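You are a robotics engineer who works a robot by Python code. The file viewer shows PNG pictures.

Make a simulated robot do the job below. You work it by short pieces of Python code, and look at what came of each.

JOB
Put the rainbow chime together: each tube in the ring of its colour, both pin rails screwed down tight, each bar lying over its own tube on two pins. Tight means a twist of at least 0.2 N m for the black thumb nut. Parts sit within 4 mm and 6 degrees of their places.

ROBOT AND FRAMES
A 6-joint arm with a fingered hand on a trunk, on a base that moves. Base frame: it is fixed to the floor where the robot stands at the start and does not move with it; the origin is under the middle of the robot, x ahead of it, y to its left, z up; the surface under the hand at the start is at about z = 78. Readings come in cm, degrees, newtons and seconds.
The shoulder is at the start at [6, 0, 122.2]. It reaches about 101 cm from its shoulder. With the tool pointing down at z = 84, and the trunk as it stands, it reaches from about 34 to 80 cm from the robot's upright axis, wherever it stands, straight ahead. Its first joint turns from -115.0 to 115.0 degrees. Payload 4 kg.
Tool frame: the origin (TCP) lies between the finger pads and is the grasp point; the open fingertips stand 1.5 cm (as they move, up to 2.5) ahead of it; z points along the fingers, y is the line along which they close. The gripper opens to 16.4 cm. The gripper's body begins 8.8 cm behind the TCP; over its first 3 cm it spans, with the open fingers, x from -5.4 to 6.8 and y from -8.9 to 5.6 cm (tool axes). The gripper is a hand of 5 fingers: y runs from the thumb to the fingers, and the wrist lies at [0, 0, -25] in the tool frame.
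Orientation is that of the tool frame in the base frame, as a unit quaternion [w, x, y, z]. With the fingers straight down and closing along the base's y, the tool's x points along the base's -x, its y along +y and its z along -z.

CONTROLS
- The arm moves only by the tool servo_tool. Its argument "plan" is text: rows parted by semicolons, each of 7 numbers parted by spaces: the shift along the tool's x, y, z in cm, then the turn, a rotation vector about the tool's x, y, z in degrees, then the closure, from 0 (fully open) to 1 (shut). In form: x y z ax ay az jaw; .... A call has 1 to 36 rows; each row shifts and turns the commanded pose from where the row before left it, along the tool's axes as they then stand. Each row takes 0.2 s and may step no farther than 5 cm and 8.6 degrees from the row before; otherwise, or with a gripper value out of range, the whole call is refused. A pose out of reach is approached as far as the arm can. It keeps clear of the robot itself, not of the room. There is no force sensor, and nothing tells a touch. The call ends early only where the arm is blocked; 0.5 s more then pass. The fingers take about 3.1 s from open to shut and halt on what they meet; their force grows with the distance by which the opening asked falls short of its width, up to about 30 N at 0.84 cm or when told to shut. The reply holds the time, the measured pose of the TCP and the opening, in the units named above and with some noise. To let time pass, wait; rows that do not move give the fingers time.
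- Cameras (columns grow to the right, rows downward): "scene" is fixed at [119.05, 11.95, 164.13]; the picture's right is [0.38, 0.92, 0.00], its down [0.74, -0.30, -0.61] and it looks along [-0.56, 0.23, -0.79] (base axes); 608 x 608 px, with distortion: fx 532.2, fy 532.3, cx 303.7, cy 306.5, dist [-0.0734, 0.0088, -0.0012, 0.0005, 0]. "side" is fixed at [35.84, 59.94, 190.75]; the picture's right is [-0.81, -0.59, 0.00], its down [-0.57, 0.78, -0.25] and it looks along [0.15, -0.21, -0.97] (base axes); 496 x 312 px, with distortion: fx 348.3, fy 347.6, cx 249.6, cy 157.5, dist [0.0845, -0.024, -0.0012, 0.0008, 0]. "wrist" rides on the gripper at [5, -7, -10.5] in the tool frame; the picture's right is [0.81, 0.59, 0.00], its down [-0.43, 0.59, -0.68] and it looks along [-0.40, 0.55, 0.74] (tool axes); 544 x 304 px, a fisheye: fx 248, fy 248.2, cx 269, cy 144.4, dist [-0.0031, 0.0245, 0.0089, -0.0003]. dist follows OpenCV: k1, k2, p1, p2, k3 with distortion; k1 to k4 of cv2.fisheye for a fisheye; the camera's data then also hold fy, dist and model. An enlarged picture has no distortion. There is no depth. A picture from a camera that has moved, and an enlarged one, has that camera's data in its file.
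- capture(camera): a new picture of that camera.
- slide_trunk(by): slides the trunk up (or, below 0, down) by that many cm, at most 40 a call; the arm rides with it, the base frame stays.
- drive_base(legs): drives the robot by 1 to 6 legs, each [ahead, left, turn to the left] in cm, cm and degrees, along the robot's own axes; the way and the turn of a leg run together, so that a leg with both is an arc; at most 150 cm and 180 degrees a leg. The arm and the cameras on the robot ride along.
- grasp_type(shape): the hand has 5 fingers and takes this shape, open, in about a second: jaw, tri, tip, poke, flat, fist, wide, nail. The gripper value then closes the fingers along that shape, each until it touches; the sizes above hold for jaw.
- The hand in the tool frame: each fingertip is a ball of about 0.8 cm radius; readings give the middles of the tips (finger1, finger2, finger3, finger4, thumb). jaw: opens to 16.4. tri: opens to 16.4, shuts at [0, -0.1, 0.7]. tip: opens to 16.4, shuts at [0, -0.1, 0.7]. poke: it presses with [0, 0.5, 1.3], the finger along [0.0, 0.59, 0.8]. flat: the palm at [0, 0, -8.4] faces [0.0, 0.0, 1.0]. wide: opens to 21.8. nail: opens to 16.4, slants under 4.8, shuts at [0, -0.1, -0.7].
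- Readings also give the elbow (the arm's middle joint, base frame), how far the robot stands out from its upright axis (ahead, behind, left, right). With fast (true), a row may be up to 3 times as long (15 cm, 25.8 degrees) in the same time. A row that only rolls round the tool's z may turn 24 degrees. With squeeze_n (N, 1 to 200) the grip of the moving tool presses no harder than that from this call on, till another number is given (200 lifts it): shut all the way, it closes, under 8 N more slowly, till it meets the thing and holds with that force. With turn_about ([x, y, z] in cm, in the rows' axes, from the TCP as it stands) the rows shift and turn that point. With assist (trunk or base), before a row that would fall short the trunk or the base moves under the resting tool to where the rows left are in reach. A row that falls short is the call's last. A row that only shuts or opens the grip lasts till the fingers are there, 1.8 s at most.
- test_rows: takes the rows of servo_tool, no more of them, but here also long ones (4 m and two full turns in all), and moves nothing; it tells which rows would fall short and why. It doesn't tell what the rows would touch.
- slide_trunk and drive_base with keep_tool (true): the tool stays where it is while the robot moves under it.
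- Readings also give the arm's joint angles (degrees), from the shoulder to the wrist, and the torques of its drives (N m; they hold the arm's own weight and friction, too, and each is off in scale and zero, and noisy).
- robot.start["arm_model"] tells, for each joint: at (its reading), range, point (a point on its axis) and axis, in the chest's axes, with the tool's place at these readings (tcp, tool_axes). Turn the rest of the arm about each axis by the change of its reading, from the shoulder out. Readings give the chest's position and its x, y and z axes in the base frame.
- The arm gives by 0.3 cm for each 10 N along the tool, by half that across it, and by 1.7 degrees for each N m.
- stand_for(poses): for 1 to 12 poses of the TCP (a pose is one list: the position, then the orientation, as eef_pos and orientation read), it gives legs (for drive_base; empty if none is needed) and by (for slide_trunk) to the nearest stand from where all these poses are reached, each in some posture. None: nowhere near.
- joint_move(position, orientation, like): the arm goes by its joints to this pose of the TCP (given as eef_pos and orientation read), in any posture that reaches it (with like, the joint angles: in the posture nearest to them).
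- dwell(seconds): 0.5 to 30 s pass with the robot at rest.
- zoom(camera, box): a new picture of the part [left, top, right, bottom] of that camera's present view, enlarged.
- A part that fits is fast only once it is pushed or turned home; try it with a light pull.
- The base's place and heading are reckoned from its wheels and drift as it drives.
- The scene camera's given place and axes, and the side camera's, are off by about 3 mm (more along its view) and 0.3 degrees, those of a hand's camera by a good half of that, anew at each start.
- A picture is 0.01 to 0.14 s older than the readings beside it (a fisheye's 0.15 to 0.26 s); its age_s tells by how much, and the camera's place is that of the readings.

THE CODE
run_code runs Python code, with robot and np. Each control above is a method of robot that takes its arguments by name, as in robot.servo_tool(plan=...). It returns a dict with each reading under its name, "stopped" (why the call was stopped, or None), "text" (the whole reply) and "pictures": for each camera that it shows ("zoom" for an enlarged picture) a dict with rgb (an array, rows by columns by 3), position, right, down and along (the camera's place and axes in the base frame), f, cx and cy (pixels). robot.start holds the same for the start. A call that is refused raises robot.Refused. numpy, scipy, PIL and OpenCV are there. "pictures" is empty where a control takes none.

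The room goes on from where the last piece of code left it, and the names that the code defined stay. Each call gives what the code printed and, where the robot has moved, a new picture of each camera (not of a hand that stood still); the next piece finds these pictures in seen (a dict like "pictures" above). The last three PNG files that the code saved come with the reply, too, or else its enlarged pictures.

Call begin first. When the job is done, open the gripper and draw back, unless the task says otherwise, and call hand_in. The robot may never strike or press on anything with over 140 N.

Request:
begin()

```text
The code runs in /workdir/runs/start0.
time: 0.0
eef_pos: [46.65, 17.37, 113.51]
orientation: [0.0, 0.0, 1.0, -0.001]
gripper_width: 16.41
shape: jaw
fingertips: [[8.54, -2.73, 0.69], [5.29, 7.23, 0.63], [-5.26, 7.29, 0.7], [-8.47, -2.78, 0.65], [-0.03, -8.98, 0.68]]
joint angles: [-22.9, 6.4, 0.0, 115.8, 0.0, 57.8, -67.1]
joint torques: [-0.5, -13.53, 0.44, -8.98, 0.15, 0.03, -0.07]
elbow: [13.21, 2.97, 156.74]
trunk travel left (down, up): [-75.0, 24.0]
robot x, y, heading: [-0.08, -0.25, 0.1]
stands out: [56.4, 30.8, 30.8, 30.8]
chest position: [0.04, 0.21, 122.11]
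chest axes: [[1.0, 0.0, -0.0009], [0.0, 1.0, -0.0014], [0.0009, 0.0014, 1.0]]
at 0 s; pictures: scene, wrist, side
```

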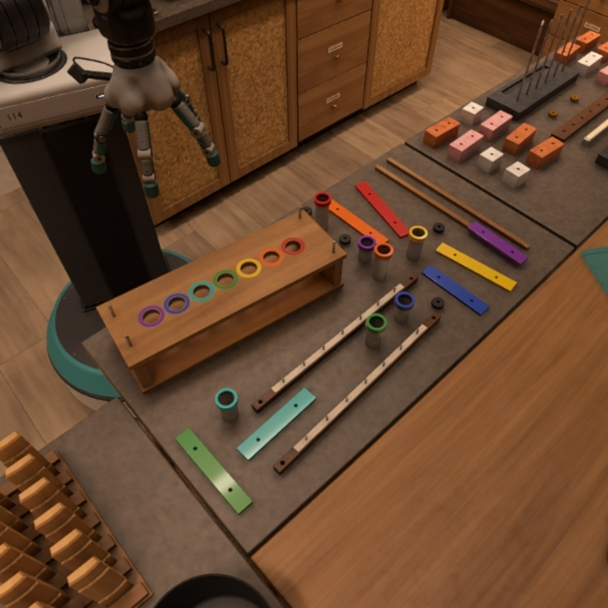

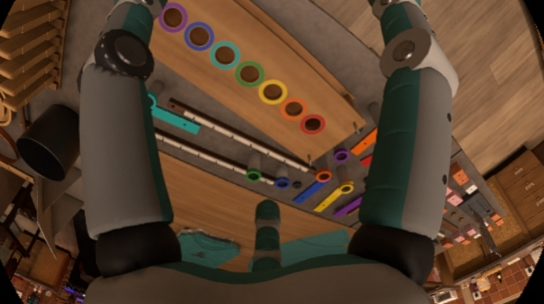

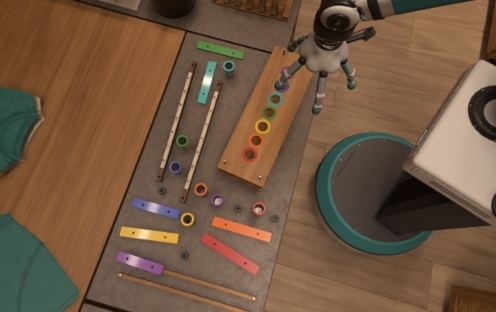

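```python
import json, os
from PIL import Image
print(robot.start.keys())
for k,v in robot.start.items():
    if k not in('pictures','text'): print(k,v)
for k,v in robot.start['pictures'].items():
    print(k,{a:b for a,b in v.items() if a!='rgb'})
def save(p,name):
    Image.fromarray(p['rgb'] if isinstance(p,dict) else p).save(name)
Z={}
for n,box in [('a',[80,180,360,460]),('b',[280,140,540,400]),('c',[160,290,460,590])]:
    r=robot.zoom(camera='scene',box=box)
    Z[n]=r['pictures']['zoom']; print({a:b for a,b in Z[n].items() if a!='rgb'},Z[n]['rgb'].shape)
    save(Z[n],n+'.png')
```

```text
dict_keys(['stopped', 'text', 'time', 'eef_pos', 'orientation', 'gripper_width', 'shape', 'fingertips', 'joint angles', 'joint torques', 'elbow', 'trunk travel left (down, up)', 'robot x, y, heading', 'stands out', 'chest position', 'chest axes', 'pictures', 'arm_model'])
stopped None
time 0.0
eef_pos [46.65, 17.37, 113.51]
orientation [0.0, 0.0, 1.0, -0.001]
gripper_width 16.41
shape jaw
fingertips [[8.54, -2.73, 0.69], [5.29, 7.23, 0.63], [-5.26, 7.29, 0.7], [-8.47, -2.78, 0.65], [-0.03, -8.98, 0.68]]
joint angles [-22.9, 6.4, 0.0, 115.8, 0.0, 57.8, -67.1]
joint torques [-0.5, -13.53, 0.44, -8.98, 0.15, 0.03, -0.07]
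elbow [13.21, 2.97, 156.74]
trunk travel left (down, up) [-75.0, 24.0]
robot x, y, heading [-0.08, -0.25, 0.1]
stands out [56.4, 30.8, 30.8, 30.8]
chest position [0.04, 0.21, 122.11]
chest axes [[1.0, 0.0, -0.0009], [0.0, 1.0, -0.0014], [0.0009, 0.0014, 1.0]]
arm_model {'at': [-22.92, 6.38, 0.0, 115.84, 0.02, 57.77, -67.09], 'range': [[-112.0, 112.0], [-18.0, 155.0], [0.0, 0.0], [2.0, 147.0], [-164.0, 164.0], [-81.0, 81.0], [-172.0, 172.0]], 'point': [[5.9, -0.16, -9.96], [5.89, -0.17, 0.04], [6.97, 0.27, 10.56], [13.04, 2.82, 34.67], [25.04, 7.89, 31.09], [46.47, 16.97, 16.47], [46.47, 16.98, 9.47]], 'axis': [[0.0009, 0.0014, -1.0], [-0.3894, 0.9211, 0.0009], [0.0, 0.0, 0.0], [-0.3894, 0.9211, 0.0009], [0.7797, 0.3302, -0.532], [-0.3893, 0.9211, 0.0012], [0.001, 0.0017, -1.0]], 'slides': [False, False, False, False, False, False, False], 'tcp': [46.49, 17.01, -8.53], 'tool_axes': [[-1.0, 0.0, -0.001], [0.0, 1.0, 0.0017], [0.001, 0.0017, -1.0]]}
scene {'position': array([119.05,  11.95, 164.13]), 'right': array([0.3803, 0.9249, 0.    ]), 'down': array([ 0.7351, -0.3023, -0.6068]), 'along': array([-0.5612,  0.2308, -0.7949]), 'f': 532.2, 'cx': 303.7, 'cy': 306.5, 'fy': 532.3, 'dist': array([-0.0734,  0.0088, -0.0012,  0.0005,  0.    ]), 'model': 'radial', 'age_s': 0.064}
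wrist {'position': array([ 41.6 ,  10.35, 123.98]), 'right': array([-0.8096,  0.587 ,  0.0012]), 'down': array([0.4333, 0.5962, 0.6759]), 'along': array([ 0.396 ,  0.5478, -0.737 ]), 'f': 248.0, 'cx': 269.0, 'cy': 144.4, 'fy': 248.2, 'dist': array([-0.0031,  0.0245,  0.0089, -0.0003]), 'model': 'fisheye', 'age_s': 0.209}
side {'position': array([ 35.84,  59.94, 190.75]), 'right': array([-0.8106, -0.5856,  0.    ]), 'down': array([-0.5664,  0.784 , -0.2539]), 'along': array([ 0.1487, -0.2058, -0.9672]), 'f': 348.3, 'cx': 249.6, 'cy': 157.5, 'fy': 347.6, 'dist': array([ 0.0845, -0.024 , -0.0012,  0.0008,  0.    ]), 'model': 'radial', 'age_s': 0.091}
{'position': array([119.05,  11.95, 164.13]), 'right': array([0.3803, 0.9249, 0.    ]), 'down': array([ 0.7351, -0.3023, -0.6068]), 'along': array([-0.5612,  0.2308, -0.7949]), 'f': 1134.0, 'cx': 486.9, 'cy': 273.7, 'age_s': 0.064} (608, 608, 3)
{'position': array([119.05,  11.95, 164.13]), 'right': array([0.3803, 0.9249, 0.    ]), 'down': array([ 0.7351, -0.3023, -0.6068]), 'along': array([-0.5612,  0.2308, -0.7949]), 'f': 1221.0, 'cx': 54.7, 'cy': 389.3, 'age_s': 0.064} (608, 608, 3)
{'position': array([119.05,  11.95, 164.13]), 'right': array([0.3803, 0.9249, 0.    ]), 'down': array([ 0.7351, -0.3023, -0.6068]), 'along': array([-0.5612,  0.2308, -0.7949]), 'f': 1048.1, 'cx': 291.3, 'cy': 32.6, 'age_s': 0.064} (608, 608, 3)
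at 0 s; pictures: a.png, b.png, c.png
```

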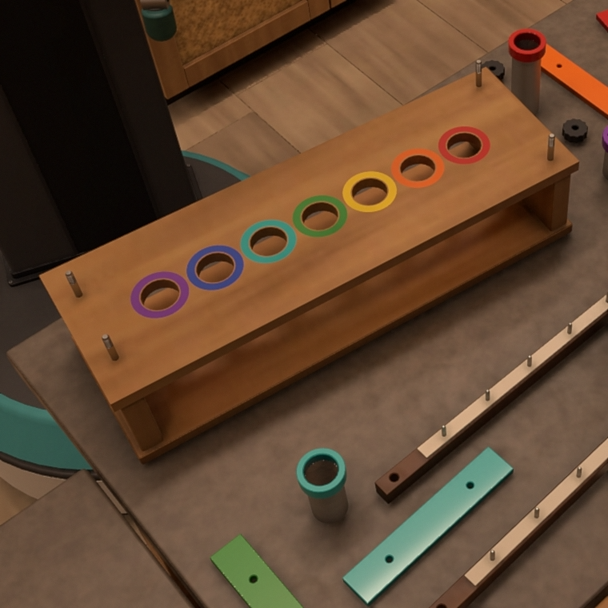

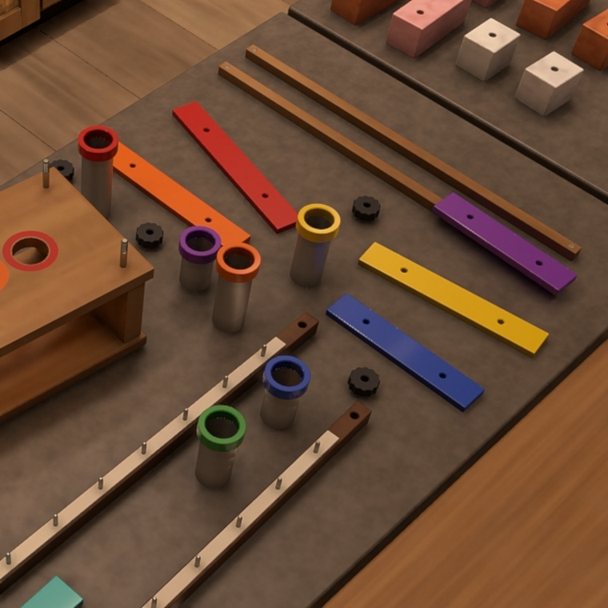

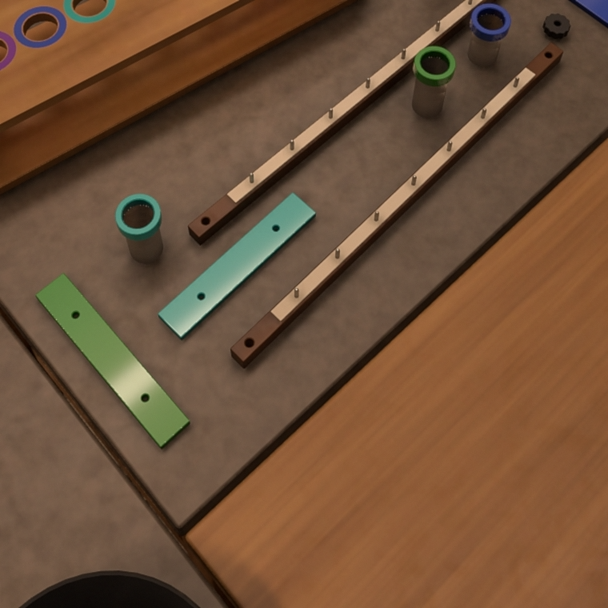

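```python
def zoom(cam,box,name=None):
    r=robot.zoom(camera=cam,box=[int(b) for b in box]); p=r['pictures']['zoom']
    if name: save(p,name+'.png')
    return p
Z['d']=zoom('side',[100,170,290,310],'d')
Z['e']=zoom('side',[140,30,310,200],'e')
Z['f']=zoom('scene',[430,180,550,300],'f')
for k in 'def': print({a:b for a,b in Z[k].items() if a!='rgb'},Z[k]['rgb'].shape)
```

```text
{'position': array([ 35.84,  59.94, 190.75]), 'right': array([-0.8106, -0.5856,  0.    ]), 'down': array([-0.5664,  0.784 , -0.2539]), 'along': array([ 0.1487, -0.2058, -0.9672]), 'f': 785.2, 'cx': 368.8, 'cy': -28.1, 'age_s': 0.091} (312, 496, 3)
{'position': array([ 35.84,  59.94, 190.75]), 'right': array([-0.8106, -0.5856,  0.    ]), 'down': array([-0.5664,  0.784 , -0.2539]), 'along': array([ 0.1487, -0.2058, -0.9672]), 'f': 643.3, 'cx': 292.7, 'cy': 233.0, 'age_s': 0.091} (312, 496, 3)
{'position': array([119.05,  11.95, 164.13]), 'right': array([0.3803, 0.9249, 0.    ]), 'down': array([ 0.7351, -0.3023, -0.6068]), 'along': array([-0.5612,  0.2308, -0.7949]), 'f': 2604.1, 'cx': -620.2, 'cy': 634.5, 'age_s': 0.064} (608, 608, 3)
at 0 s; pictures: d.png, e.png, f.png
```

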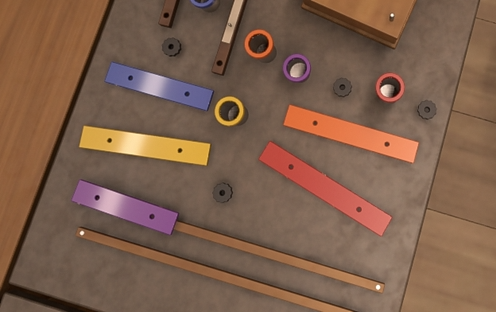

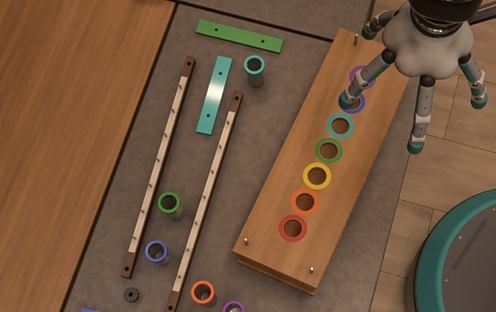

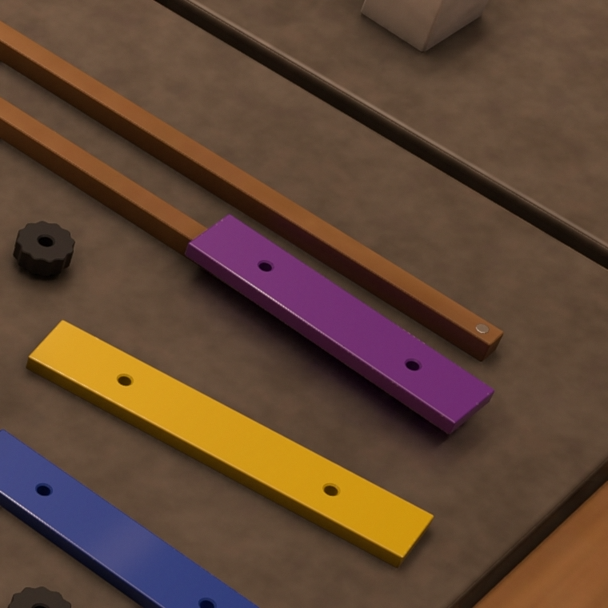

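```python
import time, cv2
lib = r'''
import numpy as np, cv2, time
from PIL import Image, ImageDraw
from scipy.spatial.transform import Rotation as Rot
def Rcam(p): 
    R=np.array([p['right'],p['down'],p['along']],float)
    u,s,vt=np.linalg.svd(R); return u@vt
def Kof(p): return np.array([[p['f'],0,p['cx']],[0,p.get('fy',p['f']),p['cy']],[0,0,1.]])
def ray(p,uv):
    uv=np.array(uv,float).reshape(-1,1,2); K=Kof(p)
    if p.get('model')=='fisheye': n=cv2.fisheye.undistortPoints(uv,K,np.array(p['dist'],float))
    elif 'dist' in p: n=cv2.undistortPoints(uv,K,np.array(p['dist'],float))
    else: n=cv2.undistortPoints(uv,K,None)
    n=n.reshape(-1,2); d=np.c_[n,np.ones(len(n))]@Rcam(p); d/=np.linalg.norm(d,axis=1)[:,None]
    return d if len(d)>1 else d[0]
def proj(p,X):
    X=np.array(X,float); one=X.ndim==1; X=X.reshape(-1,3)
    c=(X-np.array(p['position']))@Rcam(p).T; K=Kof(p)
    if p.get('model')=='fisheye':
        r=np.hypot(c[:,0],c[:,1]); th=np.arctan2(r,c[:,2]); k=p['dist']
        td=th*(1+k[0]*th**2+k[1]*th**4+k[2]*th**6+k[3]*th**8)
        uv=np.c_[K[0,0]*td*c[:,0]/np.maximum(r,1e-9)+K[0,2],K[1,1]*td*c[:,1]/np.maximum(r,1e-9)+K[1,2]]
    else:
        uv=cv2.projectPoints(c,np.zeros(3),np.zeros(3),K,np.array(p['dist'],float) if 'dist' in p else None)[0].reshape(-1,2)
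    return uv[0] if one else uv
def onz(p,uv,z):
    d=ray(p,uv); o=np.array(p['position'],float)
    if d.ndim==1: return o+d*(z-o[2])/d[2]
    return o+d*((z-o[2])/d[:,2])[:,None]
def tri(obs):
    A=np.zeros((3,3)); b=np.zeros(3)
    for p,uv in obs:
        d=ray(p,uv); M=np.eye(3)-np.outer(d,d); A+=M; b+=M@np.array(p['position'])
    X=np.linalg.solve(A,b)
    res=[np.linalg.norm(np.cross(X-np.array(p['position']),ray(p,uv))) for p,uv in obs]
    return X,np.array(res)
def ortho(p,z,x0,x1,y0,y1,s):
    # top view: row = x downward, col = y to the right ; s px per cm
    xs=np.arange(x0,x1,1/s); ys=np.arange(y0,y1,1/s)
    Y,X=np.meshgrid(ys,xs); P=np.c_[X.ravel(),Y.ravel(),np.full(X.size,z)]
    uv=proj(p,P).astype(np.float32).reshape(len(xs),len(ys),2)
    return cv2.remap(p['rgb'],uv[...,0],uv[...,1],cv2.INTER_CUBIC)
'''
open('lib.py','w').write(lib); exec(lib)
np.set_printoptions(precision=2,suppress=True,linewidth=160)
S0=robot.start['pictures']['scene']; D0=robot.start['pictures']['side']; W0=robot.start['pictures']['wrist']
for n,a,b in [('red ring',(464,145),(293,228)),('orange ring',(418,167),(305,202)),('yellow',(370,190),(317,176)),('green',(320,216),(328,150)),('teal',(269,241),(340,125)),('stud top near',(478,62),(311,269)),('stud top far',(551,135),(246,240))]:
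    print(n,*tri([(Z['a'],a),(Z['e'],b)]))
for n,a,b in [('red tube',(98,142),(390,87)),('purple',(200,243),(296,68)),('orange',(238,261),(259,44)),('yellow',(318,220),(229,111)),('nut',(149,233),(342,87)),('nut',(366,205),(223,192)),('nut',(364,379),(172,47)),
   ('yh1',(404,270),(180,150)),('yh2',(500,321),(109,140)),('rh1',(206,130),(359,209)),('rh2',(265,195),(291,167)),('ph1',(470,216),(152,216)),('ph2',(539,263),(97,197)),('railh',(302,324),(219,63)),('railh',(354,415),(165,15))]:
    print(n,*tri([(Z['b'],a),(Z['d'],b)]))
```

```text
red ring [51.84 37.49 89.23] [0.15 0.15]
orange ring [52.82 32.7  89.25] [0.17 0.17]
yellow [53.84 27.84 89.29] [0.18 0.18]
green [55.02 22.91 89.25] [0.21 0.21]
teal [56.01 18.03 89.25] [0.15 0.15]
stud top near [45.15 41.75 92.16] [0.28 0.28]
stud top far [56.23 44.06 92.14] [0.16 0.16]
red tube [40.24 48.88 88.02] [0.17 0.17]
purple [52.25 53.86 84.16] [0.18 0.18]
orange [57.78 54.4  87.  ] [0.12 0.12]
yellow [55.61 63.67 86.47] [0.14 0.14]
nut [46.   51.97 80.31] [0.2 0.2]
nut [50.71 72.9  80.54] [0.07 0.07]
nut [69.01 61.68 80.2 ] [0.04 0.04]
yh1 [59.07 72.09 79.93] [0.06 0.06]
yh2 [67.83 76.74 79.99] [0.11 0.11]
rh1 [34.46 63.85 79.99] [0.17 0.17]
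rh2 [45.26 64.88 79.96] [0.13 0.13]
ph1 [56.37 80.79 81.25] [0.05 0.05]
ph2 [63.94 83.26 81.16] [0.04 0.04]
railh [61.96 59.48 80.89] [0.13 0.13]
railh [72.48 58.6  80.88] [0.16 0.16]
at 0 s; pictures: none, as the robot has not moved
```

```python
def grid(img,x0,y0,s,step=10):
    im=Image.fromarray(img); d=ImageDraw.Draw(im)
    H,W=img.shape[:2]
    for x in range(int(np.ceil(x0/step))*step,int(x0+H/s)+1,step):
        d.line([(0,(x-x0)*s),(W,(x-x0)*s)],fill=(255,255,255),width=1); d.text((2,(x-x0)*s),f'x{x}',fill=(255,255,0))
    for y in range(int(np.ceil(y0/step))*step,int(y0+W/s)+1,step):
        d.line([((y-y0)*s,0),((y-y0)*s,H)],fill=(255,255,255),width=1); d.text(((y-y0)*s+2,2),f'y{y}',fill=(255,255,0))
    return np.array(im)
save(grid(ortho(S0,79.5,15,100,-15,105,9),15,-15,9),'o1.png')
save(grid(ortho(D0,79.5,15,100,-15,105,9),15,-15,9),'o2.png')
```

```text
at 0 s; pictures: o1.png, o2.png
```

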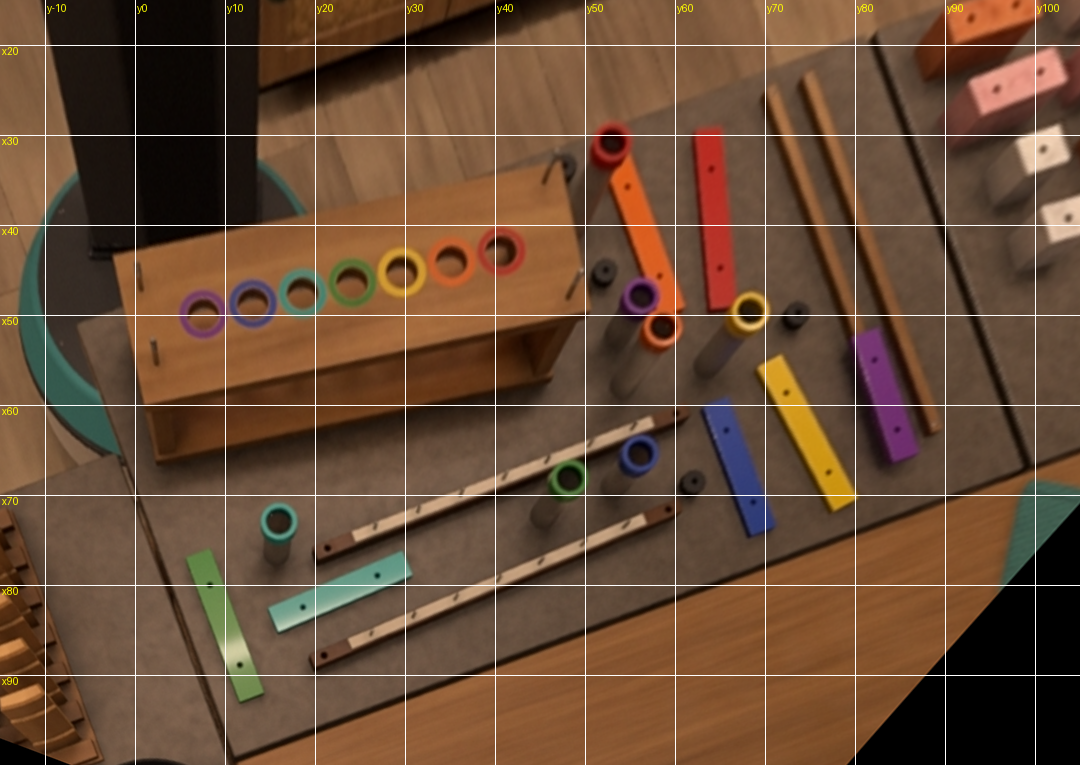

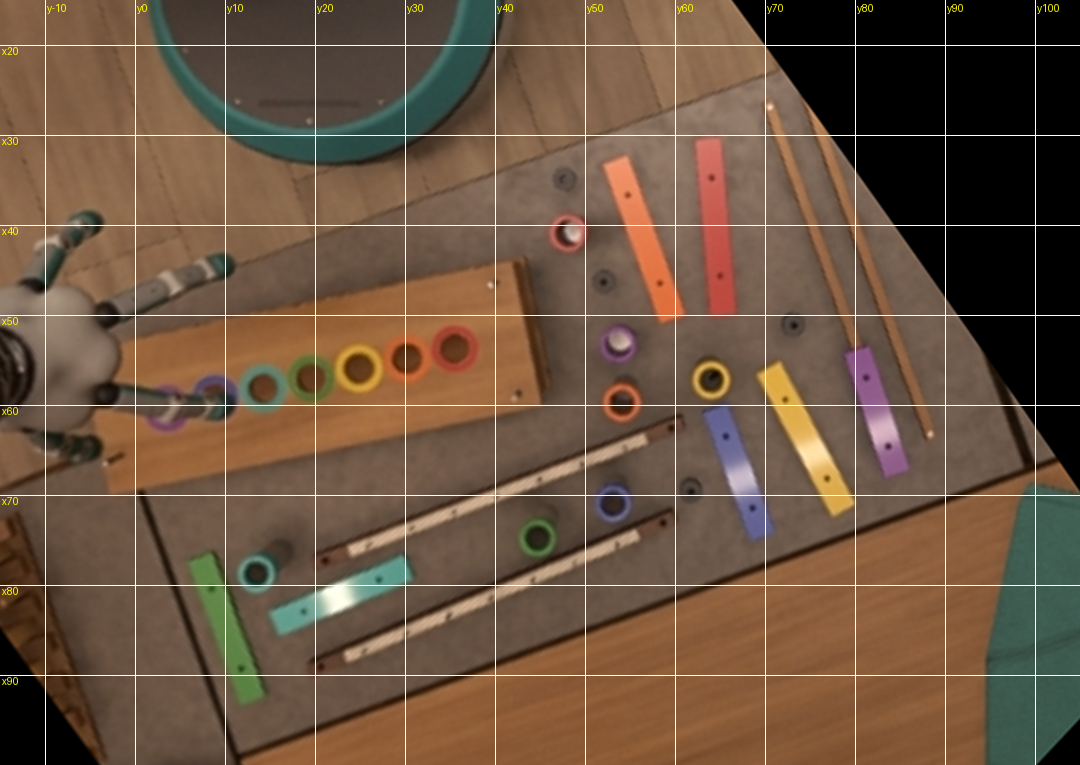

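```python
def show(r,keys=('time','eef_pos','orientation','gripper_width','fingertips','robot x, y, heading','stopped')):
    print({k:r.get(k) for k in keys})
r=robot.grasp_type(shape='nail'); show(r); print(r['text'])
NAIL={}
for j in [0,0.3,0.5,0.6,0.7,0.8,0.9,1.0]:
    r=robot.servo_tool(plan=f'0 0 0 0 0 0 {j}'); print(j,r['time'],r['gripper_width'],r['fingertips'],r['eef_pos'],r['orientation'],r['robot x, y, heading'],list(r['pictures'].keys()))
    if j==0.8:
        p1=zoom('scene',[60,30,260,230],'a'); p2=zoom('side',[250,0,400,130],'b'); save(robot.capture(camera='wrist')['pictures']['wrist'],'c.png')
```

```text
{'time': 0.9, 'eef_pos': [46.66, 17.35, 113.55], 'orientation': [-0.001, 0.0, 1.0, -0.001], 'gripper_width': 16.41, 'fingertips': [[11.2, -3.6, -1.0], [5.29, 7.23, 0.63], [-5.26, 7.29, 0.7], [-11.17, -3.57, -0.99], [-0.03, -8.98, 0.68]], 'robot x, y, heading': [-0.08, -0.25, 0.1], 'stopped': None}
time: 0.9
eef_pos: [46.66, 17.35, 113.55]
orientation: [-0.001, 0.0, 1.0, -0.001]
gripper_width: 16.41
shape: nail
fingertips: [[11.2, -3.6, -1.0], [5.29, 7.23, 0.63], [-5.26, 7.29, 0.7], [-11.17, -3.57, -0.99], [-0.03, -8.98, 0.68]]
joint angles: [-22.9, 6.4, 0.0, 115.8, 0.0, 57.9, -67.1]
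joint torques: [-0.49, -13.89, 0.29, -8.76, 0.08, 0.02, -0.02]
elbow: [13.21, 2.97, 156.74]
trunk travel left (down, up): [-75.0, 24.0]
robot x, y, heading: [-0.08, -0.25, 0.1]
stands out: [59.2, 30.8, 30.8, 30.8]
chest position: [0.04, 0.21, 122.11]
chest axes: [[1.0, 0.0, -0.0009], [0.0, 1.0, -0.0014], [0.0009, 0.0014, 1.0]]
0 1.9 16.37 [[11.31, -3.73, -1.12], [5.29, 7.23, 0.63], [-5.26, 7.29, 0.7], [-11.31, -3.74, -1.12], [-0.03, -8.98, 0.68]] [46.55, 17.08, 113.46] [-0.001, 0.0, 1.0, -0.001] [-0.08, -0.25, 0.1] []
0.3 3.6 11.49 [[11.4, -3.67, -1.23], [3.73, 5.34, 0.73], [-3.75, 5.27, 0.71], [-11.4, -3.67, -1.17], [-0.01, -6.65, 0.66]] [46.56, 17.09, 113.46] [-0.001, 0.0, 1.0, -0.001] [-0.08, -0.25, 0.1] []
0.5 4.9 8.15 [[11.03, -3.55, -0.81], [2.75, 3.97, 0.76], [-2.86, 3.97, 0.63], [-10.99, -3.62, -0.73], [-0.05, -4.89, 0.6]] [46.56, 17.09, 113.46] [-0.001, 0.0, 1.0, -0.001] [-0.08, -0.25, 0.1] []
0.6 6.2 6.62 [[11.29, -3.68, -1.15], [2.41, 3.28, 0.34], [-2.38, 3.29, 0.4], [-11.32, -3.71, -1.03], [0.04, -4.13, 0.25]] [46.56, 17.09, 113.46] [-0.001, 0.0, 1.0, -0.001] [-0.08, -0.25, 0.1] []
0.7 7.5 4.88 [[11.05, -3.65, -0.97], [1.95, 2.61, -0.67], [-1.98, 2.63, -0.75], [-11.23, -3.57, -0.9], [-0.01, -3.29, -0.69]] [46.56, 17.09, 113.46] [-0.001, 0.0, 1.0, -0.001] [-0.08, -0.25, 0.1] []
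0.8 8.8 3.37 [[10.99, -3.59, -0.84], [1.32, 1.93, -0.71], [-1.32, 1.96, -0.82], [-11.31, -3.72, -1.06], [0.06, -2.39, -0.89]] [46.56, 17.09, 113.46] [-0.001, 0.0, 1.0, -0.001] [-0.08, -0.25, 0.1] []
0.9 10.3 1.63 [[11.11, -3.56, -0.88], [0.93, 1.25, -0.86], [-0.77, 1.27, -0.7], [-11.16, -3.65, -1.07], [-0.03, -1.63, -0.8]] [46.56, 17.09, 113.46] [-0.001, 0.0, 1.0, -0.001] [-0.08, -0.25, 0.1] []
1.0 11.6 0.0 [[10.67, -3.39, -0.55], [0.58, 0.34, -0.73], [-0.57, 0.39, -0.58], [-10.73, -3.43, -0.61], [-0.02, -0.47, -0.62]] [46.56, 17.09, 113.46] [-0.001, 0.0, 1.0, -0.001] [-0.08, -0.25, 0.1] []
at 12 s; pictures: scene, wrist, side, a.png, b.png, c.png
```

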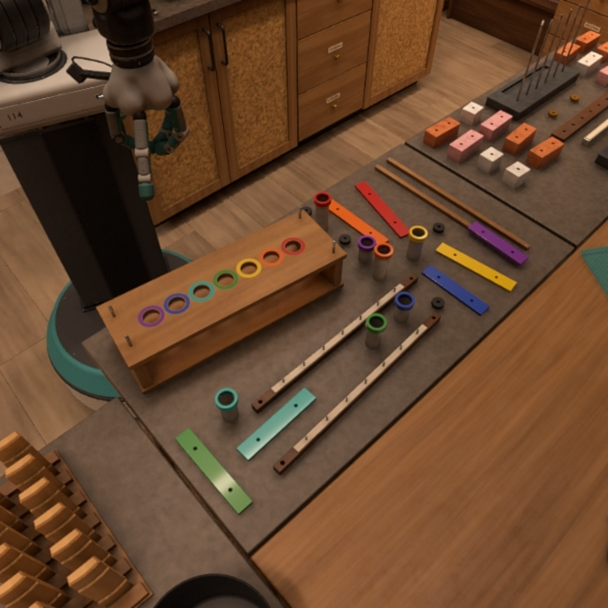

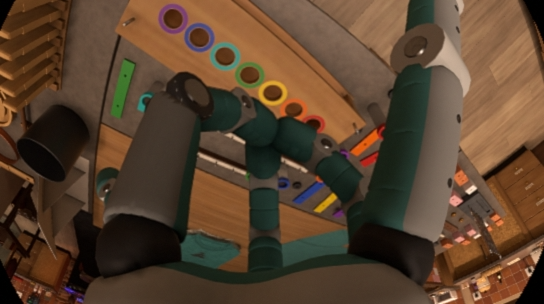

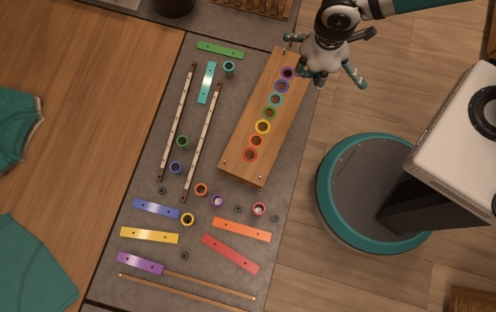

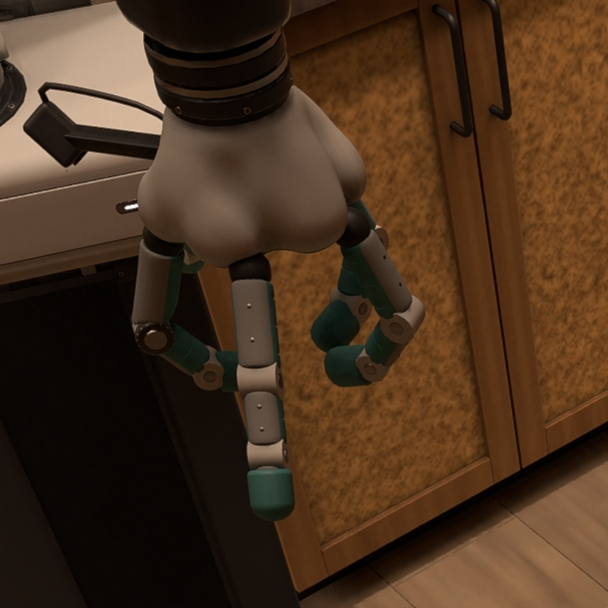

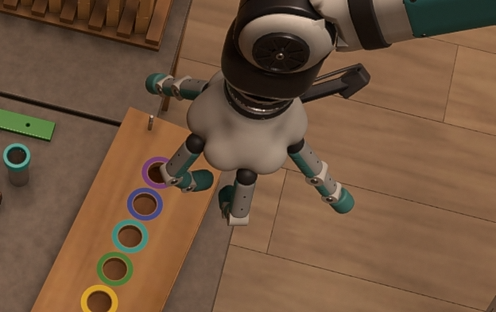

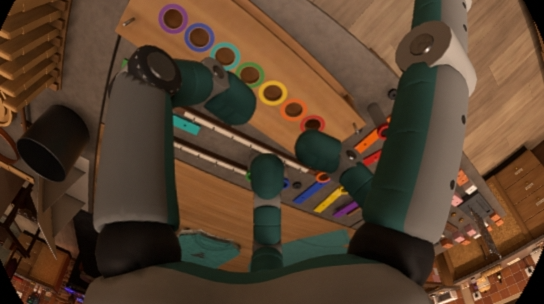

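```python
for sh,nm in [('tip','a'),('tri','b'),('jaw','c')]:
    r=robot.grasp_type(shape=sh); print(sh)
    for j in [0.5,0.6,0.7,0.8,0.9,1.0]:
        r=robot.servo_tool(plan=f'0 0 0 0 0 0 {j}'); print(j,r['time'],r['gripper_width'],r['fingertips'])
        if j==0.8:
            p1=zoom('scene',[60,30,260,230]); w=robot.capture(camera='wrist')['pictures']['wrist']
            im=np.zeros((608,608+544,3),np.uint8); im[:,:608]=p1['rgb']; im[:304,608:]=w['rgb']; im[304:,608:608+496]=zoom('side',[250,0,400,130])['rgb'][:304]
            save(im,nm+'.png')
```

```text
tip
0.5 14.9 8.05 [[11.12, -3.65, -0.84], [2.82, 3.96, 0.67], [-2.79, 3.95, 0.76], [-11.25, -3.54, -0.99], [0.06, -4.9, 0.75]]
0.6 16.2 6.45 [[11.12, -3.65, -0.84], [2.42, 3.24, 0.71], [-2.4, 3.33, 0.71], [-11.01, -3.57, -0.81], [-0.03, -4.13, 0.67]]
0.7 17.3 4.74 [[11.23, -3.61, -1.04], [1.91, 2.53, 0.68], [-1.94, 2.58, 0.64], [-10.82, -3.54, -0.54], [-0.02, -3.19, 0.66]]
0.8 18.4 3.24 [[11.02, -3.69, -0.9], [1.5, 2.03, 0.7], [-1.54, 2.0, 0.65], [-11.02, -3.67, -0.8], [-0.08, -2.43, 0.72]]
0.9 19.5 1.65 [[10.9, -3.48, -0.67], [1.02, 1.41, 0.72], [-0.98, 1.42, 0.7], [-11.02, -3.67, -0.8], [0.05, -1.64, 0.66]]
1.0 20.6 0.0 [[10.9, -3.48, -0.67], [0.58, 0.47, 1.02], [-0.51, 0.46, 1.0], [-11.02, -3.67, -0.8], [-0.02, -0.65, 0.75]]
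tri
0.5 23.9 8.29 [[11.06, -3.57, -1.0], [2.84, 3.97, 0.56], [-2.83, 3.98, 0.55], [-10.97, -3.63, -0.74], [-0.04, -4.9, 0.69]]
0.6 25.2 6.61 [[11.23, -3.69, -1.01], [2.45, 3.36, 0.56], [-2.38, 3.28, 0.68], [-11.24, -3.74, -1.14], [0.07, -4.04, 0.6]]
0.7 26.5 4.95 [[11.31, -3.7, -1.08], [1.92, 2.59, 0.56], [-1.77, 2.47, 0.64], [-11.25, -3.75, -1.06], [0.0, -3.26, 0.62]]
0.8 27.9 3.32 [[11.21, -3.57, -1.0], [1.46, 1.9, 0.58], [-1.47, 1.86, 0.58], [-11.15, -3.61, -0.91], [-0.03, -2.38, 0.6]]
0.9 29.4 1.59 [[11.18, -3.74, -1.09], [0.87, 1.34, 0.54], [-0.94, 1.19, 0.6], [-10.9, -3.59, -0.8], [-0.01, -1.55, 0.71]]
1.0 30.7 0.02 [[10.83, -3.58, -0.8], [0.59, 0.66, 0.76], [-0.66, 0.58, 0.88], [-10.66, -3.52, -0.42], [0.02, -0.2, 0.53]]
jaw
0.5 34.0 8.14 [[4.58, -1.54, 0.71], [2.88, 3.9, 0.6], [-2.89, 4.02, 0.71], [-4.67, -1.47, 0.76], [0.0, -4.83, 0.68]]
0.6 35.0 6.45 [[3.68, -1.18, 0.6], [2.2, 3.14, 0.62], [-2.23, 3.11, 0.61], [-3.6, -1.18, 0.58], [0.09, -3.93, 0.55]]
0.7 36.4 4.8 [[2.92, -0.87, 0.65], [1.84, 2.44, 0.68], [-1.68, 2.49, 0.6], [-2.96, -0.89, 0.62], [0.0, -3.08, 0.63]]
0.8 37.6 3.35 [[1.94, -0.54, 0.29], [1.18, 1.59, 0.41], [-1.21, 1.5, 0.41], [-1.88, -0.6, 0.45], [0.03, -2.1, 0.49]]
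0.9 39.1 1.59 [[1.36, -0.55, 0.62], [0.95, 1.36, 0.7], [-0.91, 1.31, 0.75], [-1.49, -0.47, 0.77], [0.0, -1.64, 0.61]]
1.0 40.4 0.0 [[0.7, -0.19, 1.02], [0.5, 0.67, 1.0], [-0.31, 0.63, 1.01], [-0.78, -0.29, 0.95], [0.03, -0.67, 0.66]]
at 40 s; pictures: scene, wrist, side, a.png, b.png, c.png
```

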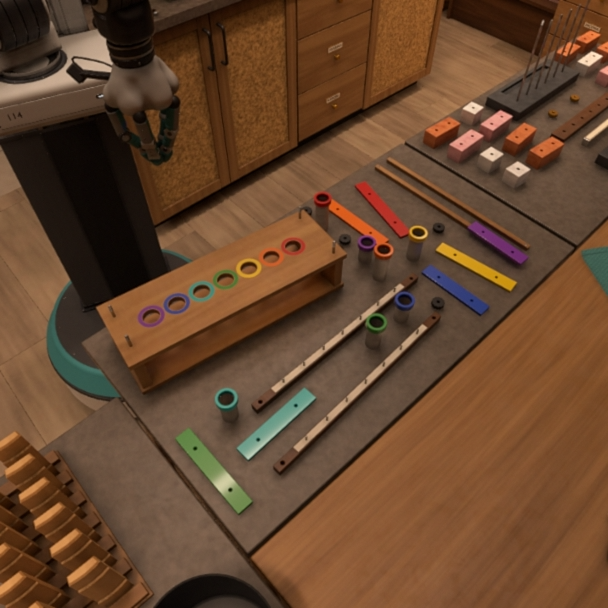

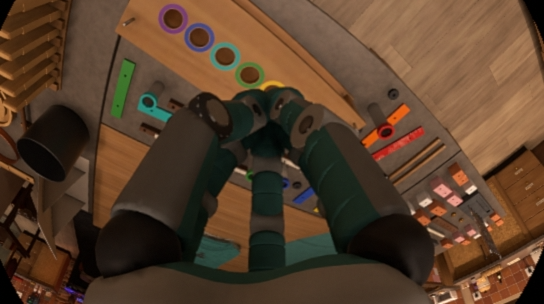

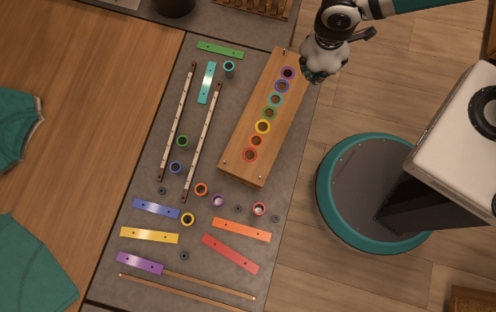

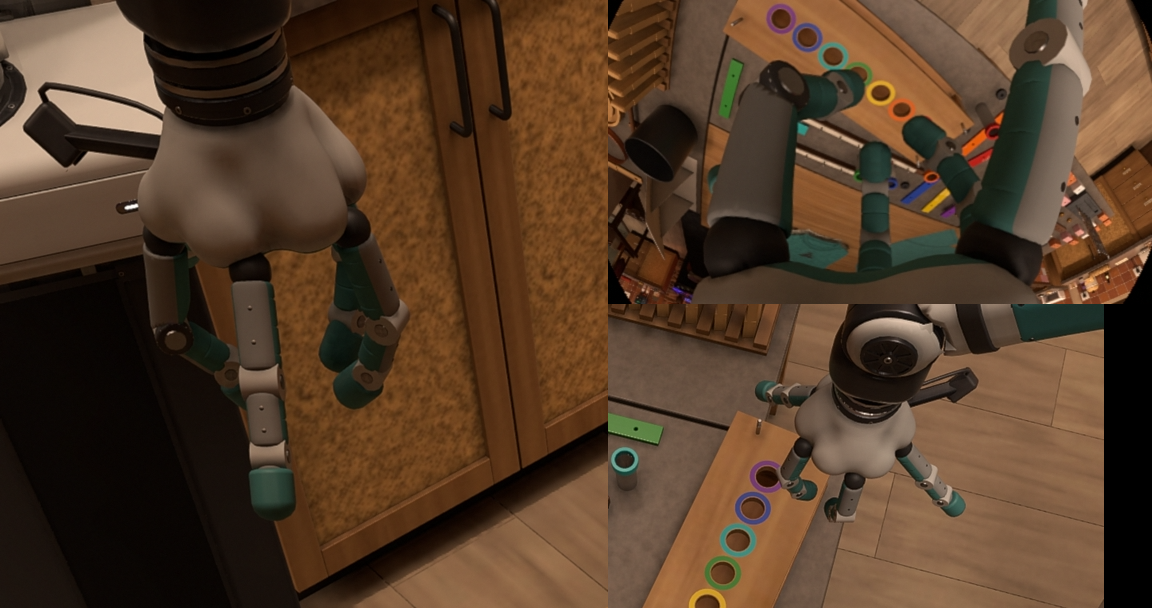

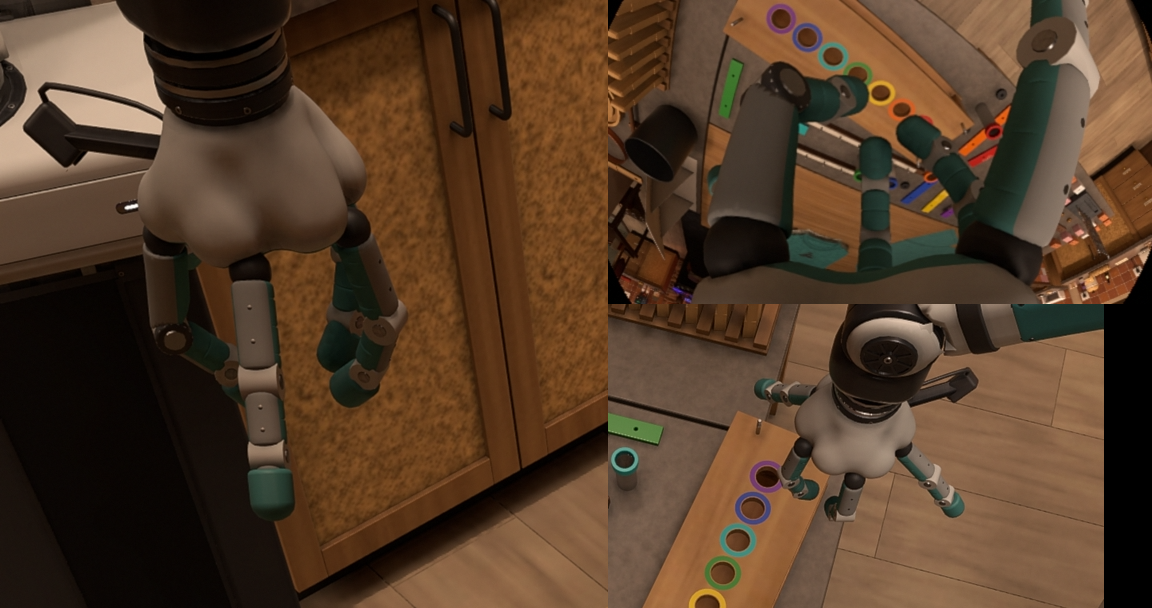

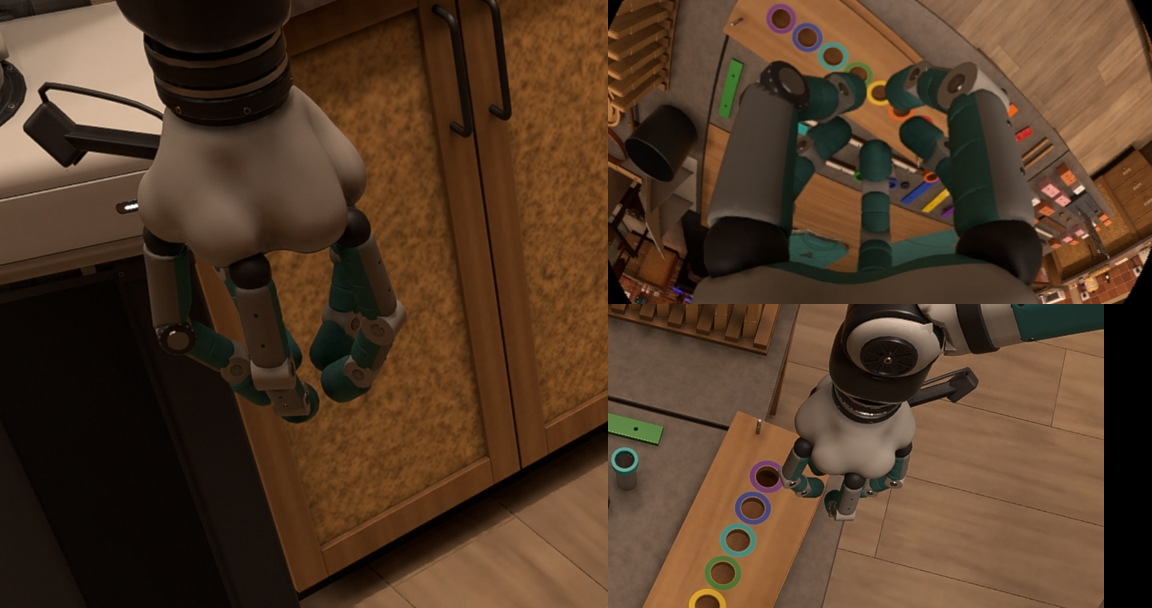

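```python
r=robot.servo_tool(plan='0 0 0 0 0 0 0.5')
r=robot.drive_base(legs=[[0,0,20],[0,18.5,0],[9,0,0]]); print(r['text'])
```

```text
time: 45.6
eef_pos: [40.16, 52.66, 113.57]
orientation: [0.0, -0.174, 0.985, 0.0]
gripper_width: 8.17
shape: jaw
fingertips: [[4.75, -1.57, 0.7], [2.87, 4.04, 0.69], [-2.9, 3.87, 0.73], [-4.65, -1.56, 0.69], [-0.04, -4.9, 0.59]]
joint angles: [-22.8, 6.2, 0.0, 115.9, 0.0, 58.0, -67.2]
joint torques: [0.02, -13.88, 0.6, -8.69, 0.21, 0.03, -0.11]
elbow: [13.27, 27.77, 156.59]
trunk travel left (down, up): [-75.0, 24.0]
robot x, y, heading: [2.15, 20.24, 20.1]
stands out: [54.8, 32.8, 31.1, 30.8]
chest position: [2.16, 20.74, 122.06]
chest axes: [[0.9394, 0.3429, -0.0013], [-0.3429, 0.9394, -0.0014], [0.0007, 0.0018, 1.0]]
at 46 s; pictures: scene, wrist, side
```

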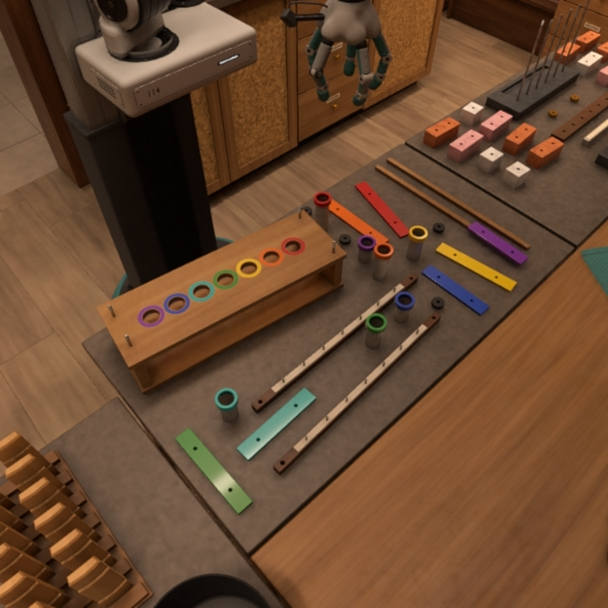

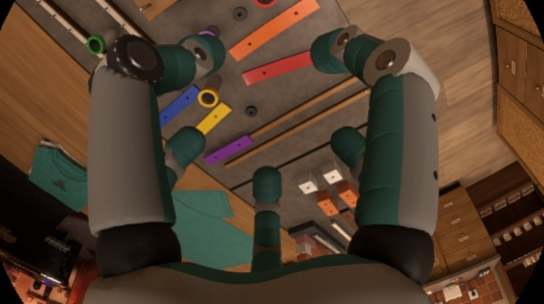

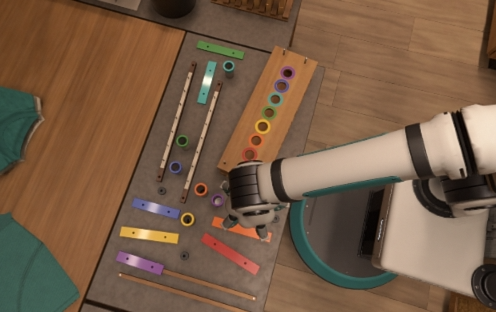

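```python
lib2 = r'''
ST={'r':None,'jaw':0.5}
def upd(r):
    if 'eef_pos' in r and r['eef_pos'] is not None: ST['r']=r
    return r
def q2R(q): return Rot.from_quat([q[1],q[2],q[3],q[0]]).as_matrix()
def R2q(R):
    q=Rot.from_matrix(R).as_quat(); return [q[3],q[0],q[1],q[2]]
def pose():
    r=ST['r']; return np.array(r['eef_pos'],float),q2R(r['orientation'])
def Rz(a): return Rot.from_euler('z',a,degrees=True).as_matrix()
R0=np.array([[-1,0,0],[0,1,0],[0,0,-1.]])
def down(yaw): return Rz(yaw)@R0      # yaw 0: tool y along base +y ; tool x along base -x
def yawof(R): return np.degrees(np.arctan2(-R[0,1],R[1,1]))
def rows_between(p0,Ra,p1,Rb,jaw,step=3.0,dstep=7.0,rv=None):
    if rv is None: rv=Rot.from_matrix(Ra.T@Rb).as_rotvec()
    ang=np.degrees(np.linalg.norm(rv)); d=np.array(p1)-p0
    n=max(1,int(np.ceil(max(np.linalg.norm(d)/step,ang/dstep))))
    rows=[]; R=Ra.copy(); dR=Rot.from_rotvec(rv/n).as_matrix()
    for i in range(n):
        rows.append(list(R.T@d/n)+list(np.degrees(rv/n))+[jaw]); R=R@dR
    return rows
def fmt(rows): return '; '.join(' '.join('%.4f'%v for v in r) for r in rows)
def run(rows,**kw):
    for i in range(0,len(rows),36):
        r=upd(robot.servo_tool(plan=fmt(rows[i:i+36]),**kw)); ST['jaw']=rows[min(i+35,len(rows)-1)][6]
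        if r['stopped']: print('STOPPED:',r['stopped']); raise RuntimeError('stopped: '+str(r['stopped']))
    return r
def j7_after(p1,Rb):
    # rough last joint angle for a tool-down pose
    x,y,h=ST['r']['robot x, y, heading']; c=np.array(ST['r']['chest position'][:2])+5.9*np.array([np.cos(np.radians(h)),np.sin(np.radians(h))])
    w=np.array(p1)-25*Rb[:,2]
    az=np.degrees(np.arctan2(w[1]-c[1],w[0]-c[0]))
    return (-90+az-yawof(Rb)+180)%360-180
def go(p1=None,Rb=None,jaw=None,step=3.0,dstep=7.0,fix=0,**kw):
    p0,Ra=pose()
    if p1 is None: p1=p0
    if Rb is None: Rb=Ra
    if np.isscalar(Rb): Rb=down(Rb)
    if jaw is None: jaw=ST['jaw']
    p1=np.array(p1,float)
    # turn about the vertical the way that keeps the last joint in its range
    rv=None
    if Ra[2,2]<-0.9 and Rb[2,2]<-0.9:
        j0=j7_after(p0,Ra); j1=j7_after(p1,Rb)
        if abs(j1)>171: raise RuntimeError('last joint would be %.0f'%j1)
        dy=(yawof(Rb)-yawof(Ra)+180)%360-180
        az0=j0+yawof(Ra); az1=j1+yawof(Rb); daz=(az1-az0+180)%360-180
        want=daz-(j1-j0)
        if abs(want-dy)>90 or abs(dy)>150:
            n=3; pp=p0; RR=Ra; rows=[]
            for k in range(1,n+1):
                pk=p0+(p1-p0)*k/n; Rk=Rz(want*k/n)@Ra if k<n else Rb
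                rows+=rows_between(pp,RR,pk,Rk,jaw,step,dstep); pp,RR=pk,Rk
            r=run(rows,**kw); rv='done'
    if rv is None: r=run(rows_between(p0,Ra,p1,Rb,jaw,step,dstep),**kw)
    for i in range(fix):
        p0,Ra=pose()
        if np.linalg.norm(p1-p0)<0.03 and np.degrees(np.linalg.norm(Rot.from_matrix(Ra.T@Rb).as_rotvec()))<0.2: break
        r=run(rows_between(p0,Ra,p1,Rb,jaw,step,dstep),**kw)
    return r
def rel(dx=0,dy=0,dz=0,step=3.0,jaw=None,**kw):
    p0,Ra=pose(); return run(rows_between(p0,Ra,p0+np.array([dx,dy,dz]),Ra,ST['jaw'] if jaw is None else jaw,step),**kw)
def grip(j,n=1,**kw): return run([[0,0,0,0,0,0,j]]*n,**kw)
def jw(w): return 1-w/16.4
def st(tips=False):
    r=ST['r']; p,R=pose()
    print('t',r['time'],'pos',p,'yaw %.2f'%yawof(R),'z-axis',np.round(R[:,2],3),'w',r['gripper_width'],'q',r['joint angles'],'chest z',r['chest position'][2])
    if tips: print('  tips',r['fingertips'],'tq',r['joint torques'])
def cap(cam): 
    r=robot.capture(camera=cam); return r['pictures'][cam]
def mark(p,pts,name=None,col=(0,255,255),r=4,scale=1):
    im=Image.fromarray(p['rgb']); 
    if scale!=1: im=im.resize((im.width*scale,im.height*scale),Image.BICUBIC)
    d=ImageDraw.Draw(im)
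    for u,v in np.array(proj(p,pts)).reshape(-1,2):
        u=(u+.5)*scale-.5; v=(v+.5)*scale-.5
        d.line([(u-r,v),(u+r,v)],fill=col); d.line([(u,v-r),(u,v+r)],fill=col)
    if name: im.save(name+'.png')
    return np.array(im)
'''
open('lib2.py','w').write(lib2); exec(lib2)
upd(r); st(); print(j7_after(*pose()))
w=zoom('wrist',[140,0,400,190]); print({a:b for a,b in w.items() if a!='rgb'},w['rgb'].shape)
L=[[46,51.97,80.31],[50.71,72.9,80.54],[34.46,63.85,80],[45.26,64.88,80],[56.37,80.79,81.25],[63.94,83.26,81.16],[55.61,63.67,86.47],[59.07,72.09,79.93]]
mark(w,L,'a',scale=2)
print(robot.capture(camera='wrist').keys())
```

```text
t 45.6 pos [ 40.16  52.66 113.57] yaw 20.04 z-axis [ 0.  0. -1.] w 8.17 q [-22.8, 6.2, 0.0, 115.9, 0.0, 58.0, -67.2] chest z 122.06
-67.39332636857989
{'position': array([ 37.67,  44.41, 124.09]), 'right': array([-0.96,  0.27,  0.  ]), 'down': array([0.2 , 0.71, 0.68]), 'along': array([ 0.19,  0.65, -0.74]), 'f': 414.0, 'cx': 269.3, 'cy': 380.5, 'age_s': 0.205} (544, 544, 3)
dict_keys(['stopped', 'text', 'taken', 'pictures'])
at 46 s; pictures: a.png
```

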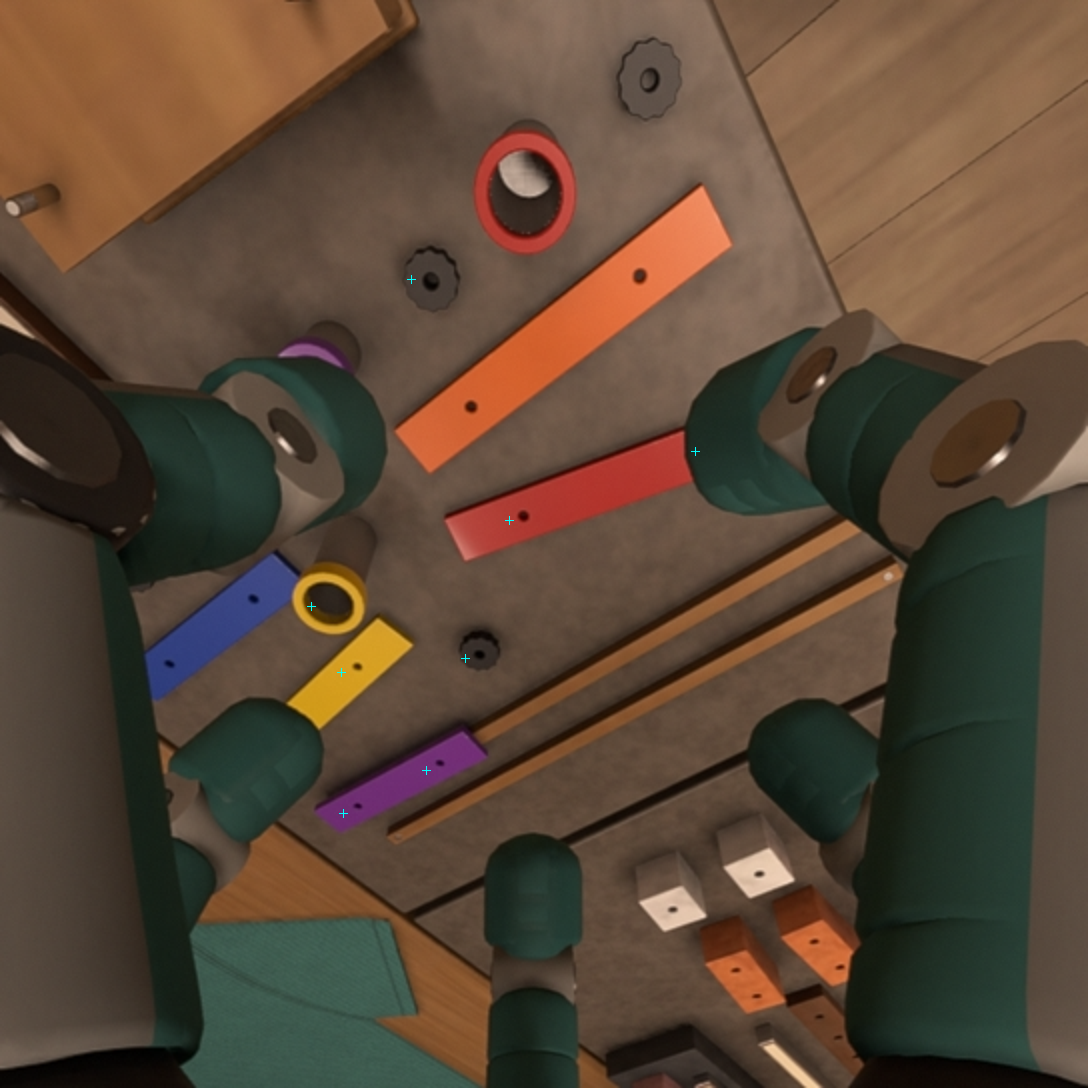

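```python
U=np.array([np.cos(np.radians(20)),np.sin(np.radians(20))]); V=np.array([-U[1],U[0]])
def uv(u,v,z): return np.r_[u*U+v*V,z]
go(uv(38,50,113.5),-124,jaw=0.0); st()
w=zoom('wrist',[120,0,420,300],'a')
```

```text
t 50.2 pos [ 18.27  59.9  113.5 ] yaw -124.05 z-axis [-0.   -0.01 -1.  ] w 16.35 q [-54.2, -1.8, 0.0, 124.9, -0.1, 57.1, 108.3] chest z 122.2
at 50 s; pictures: scene, wrist, side, a.png
```

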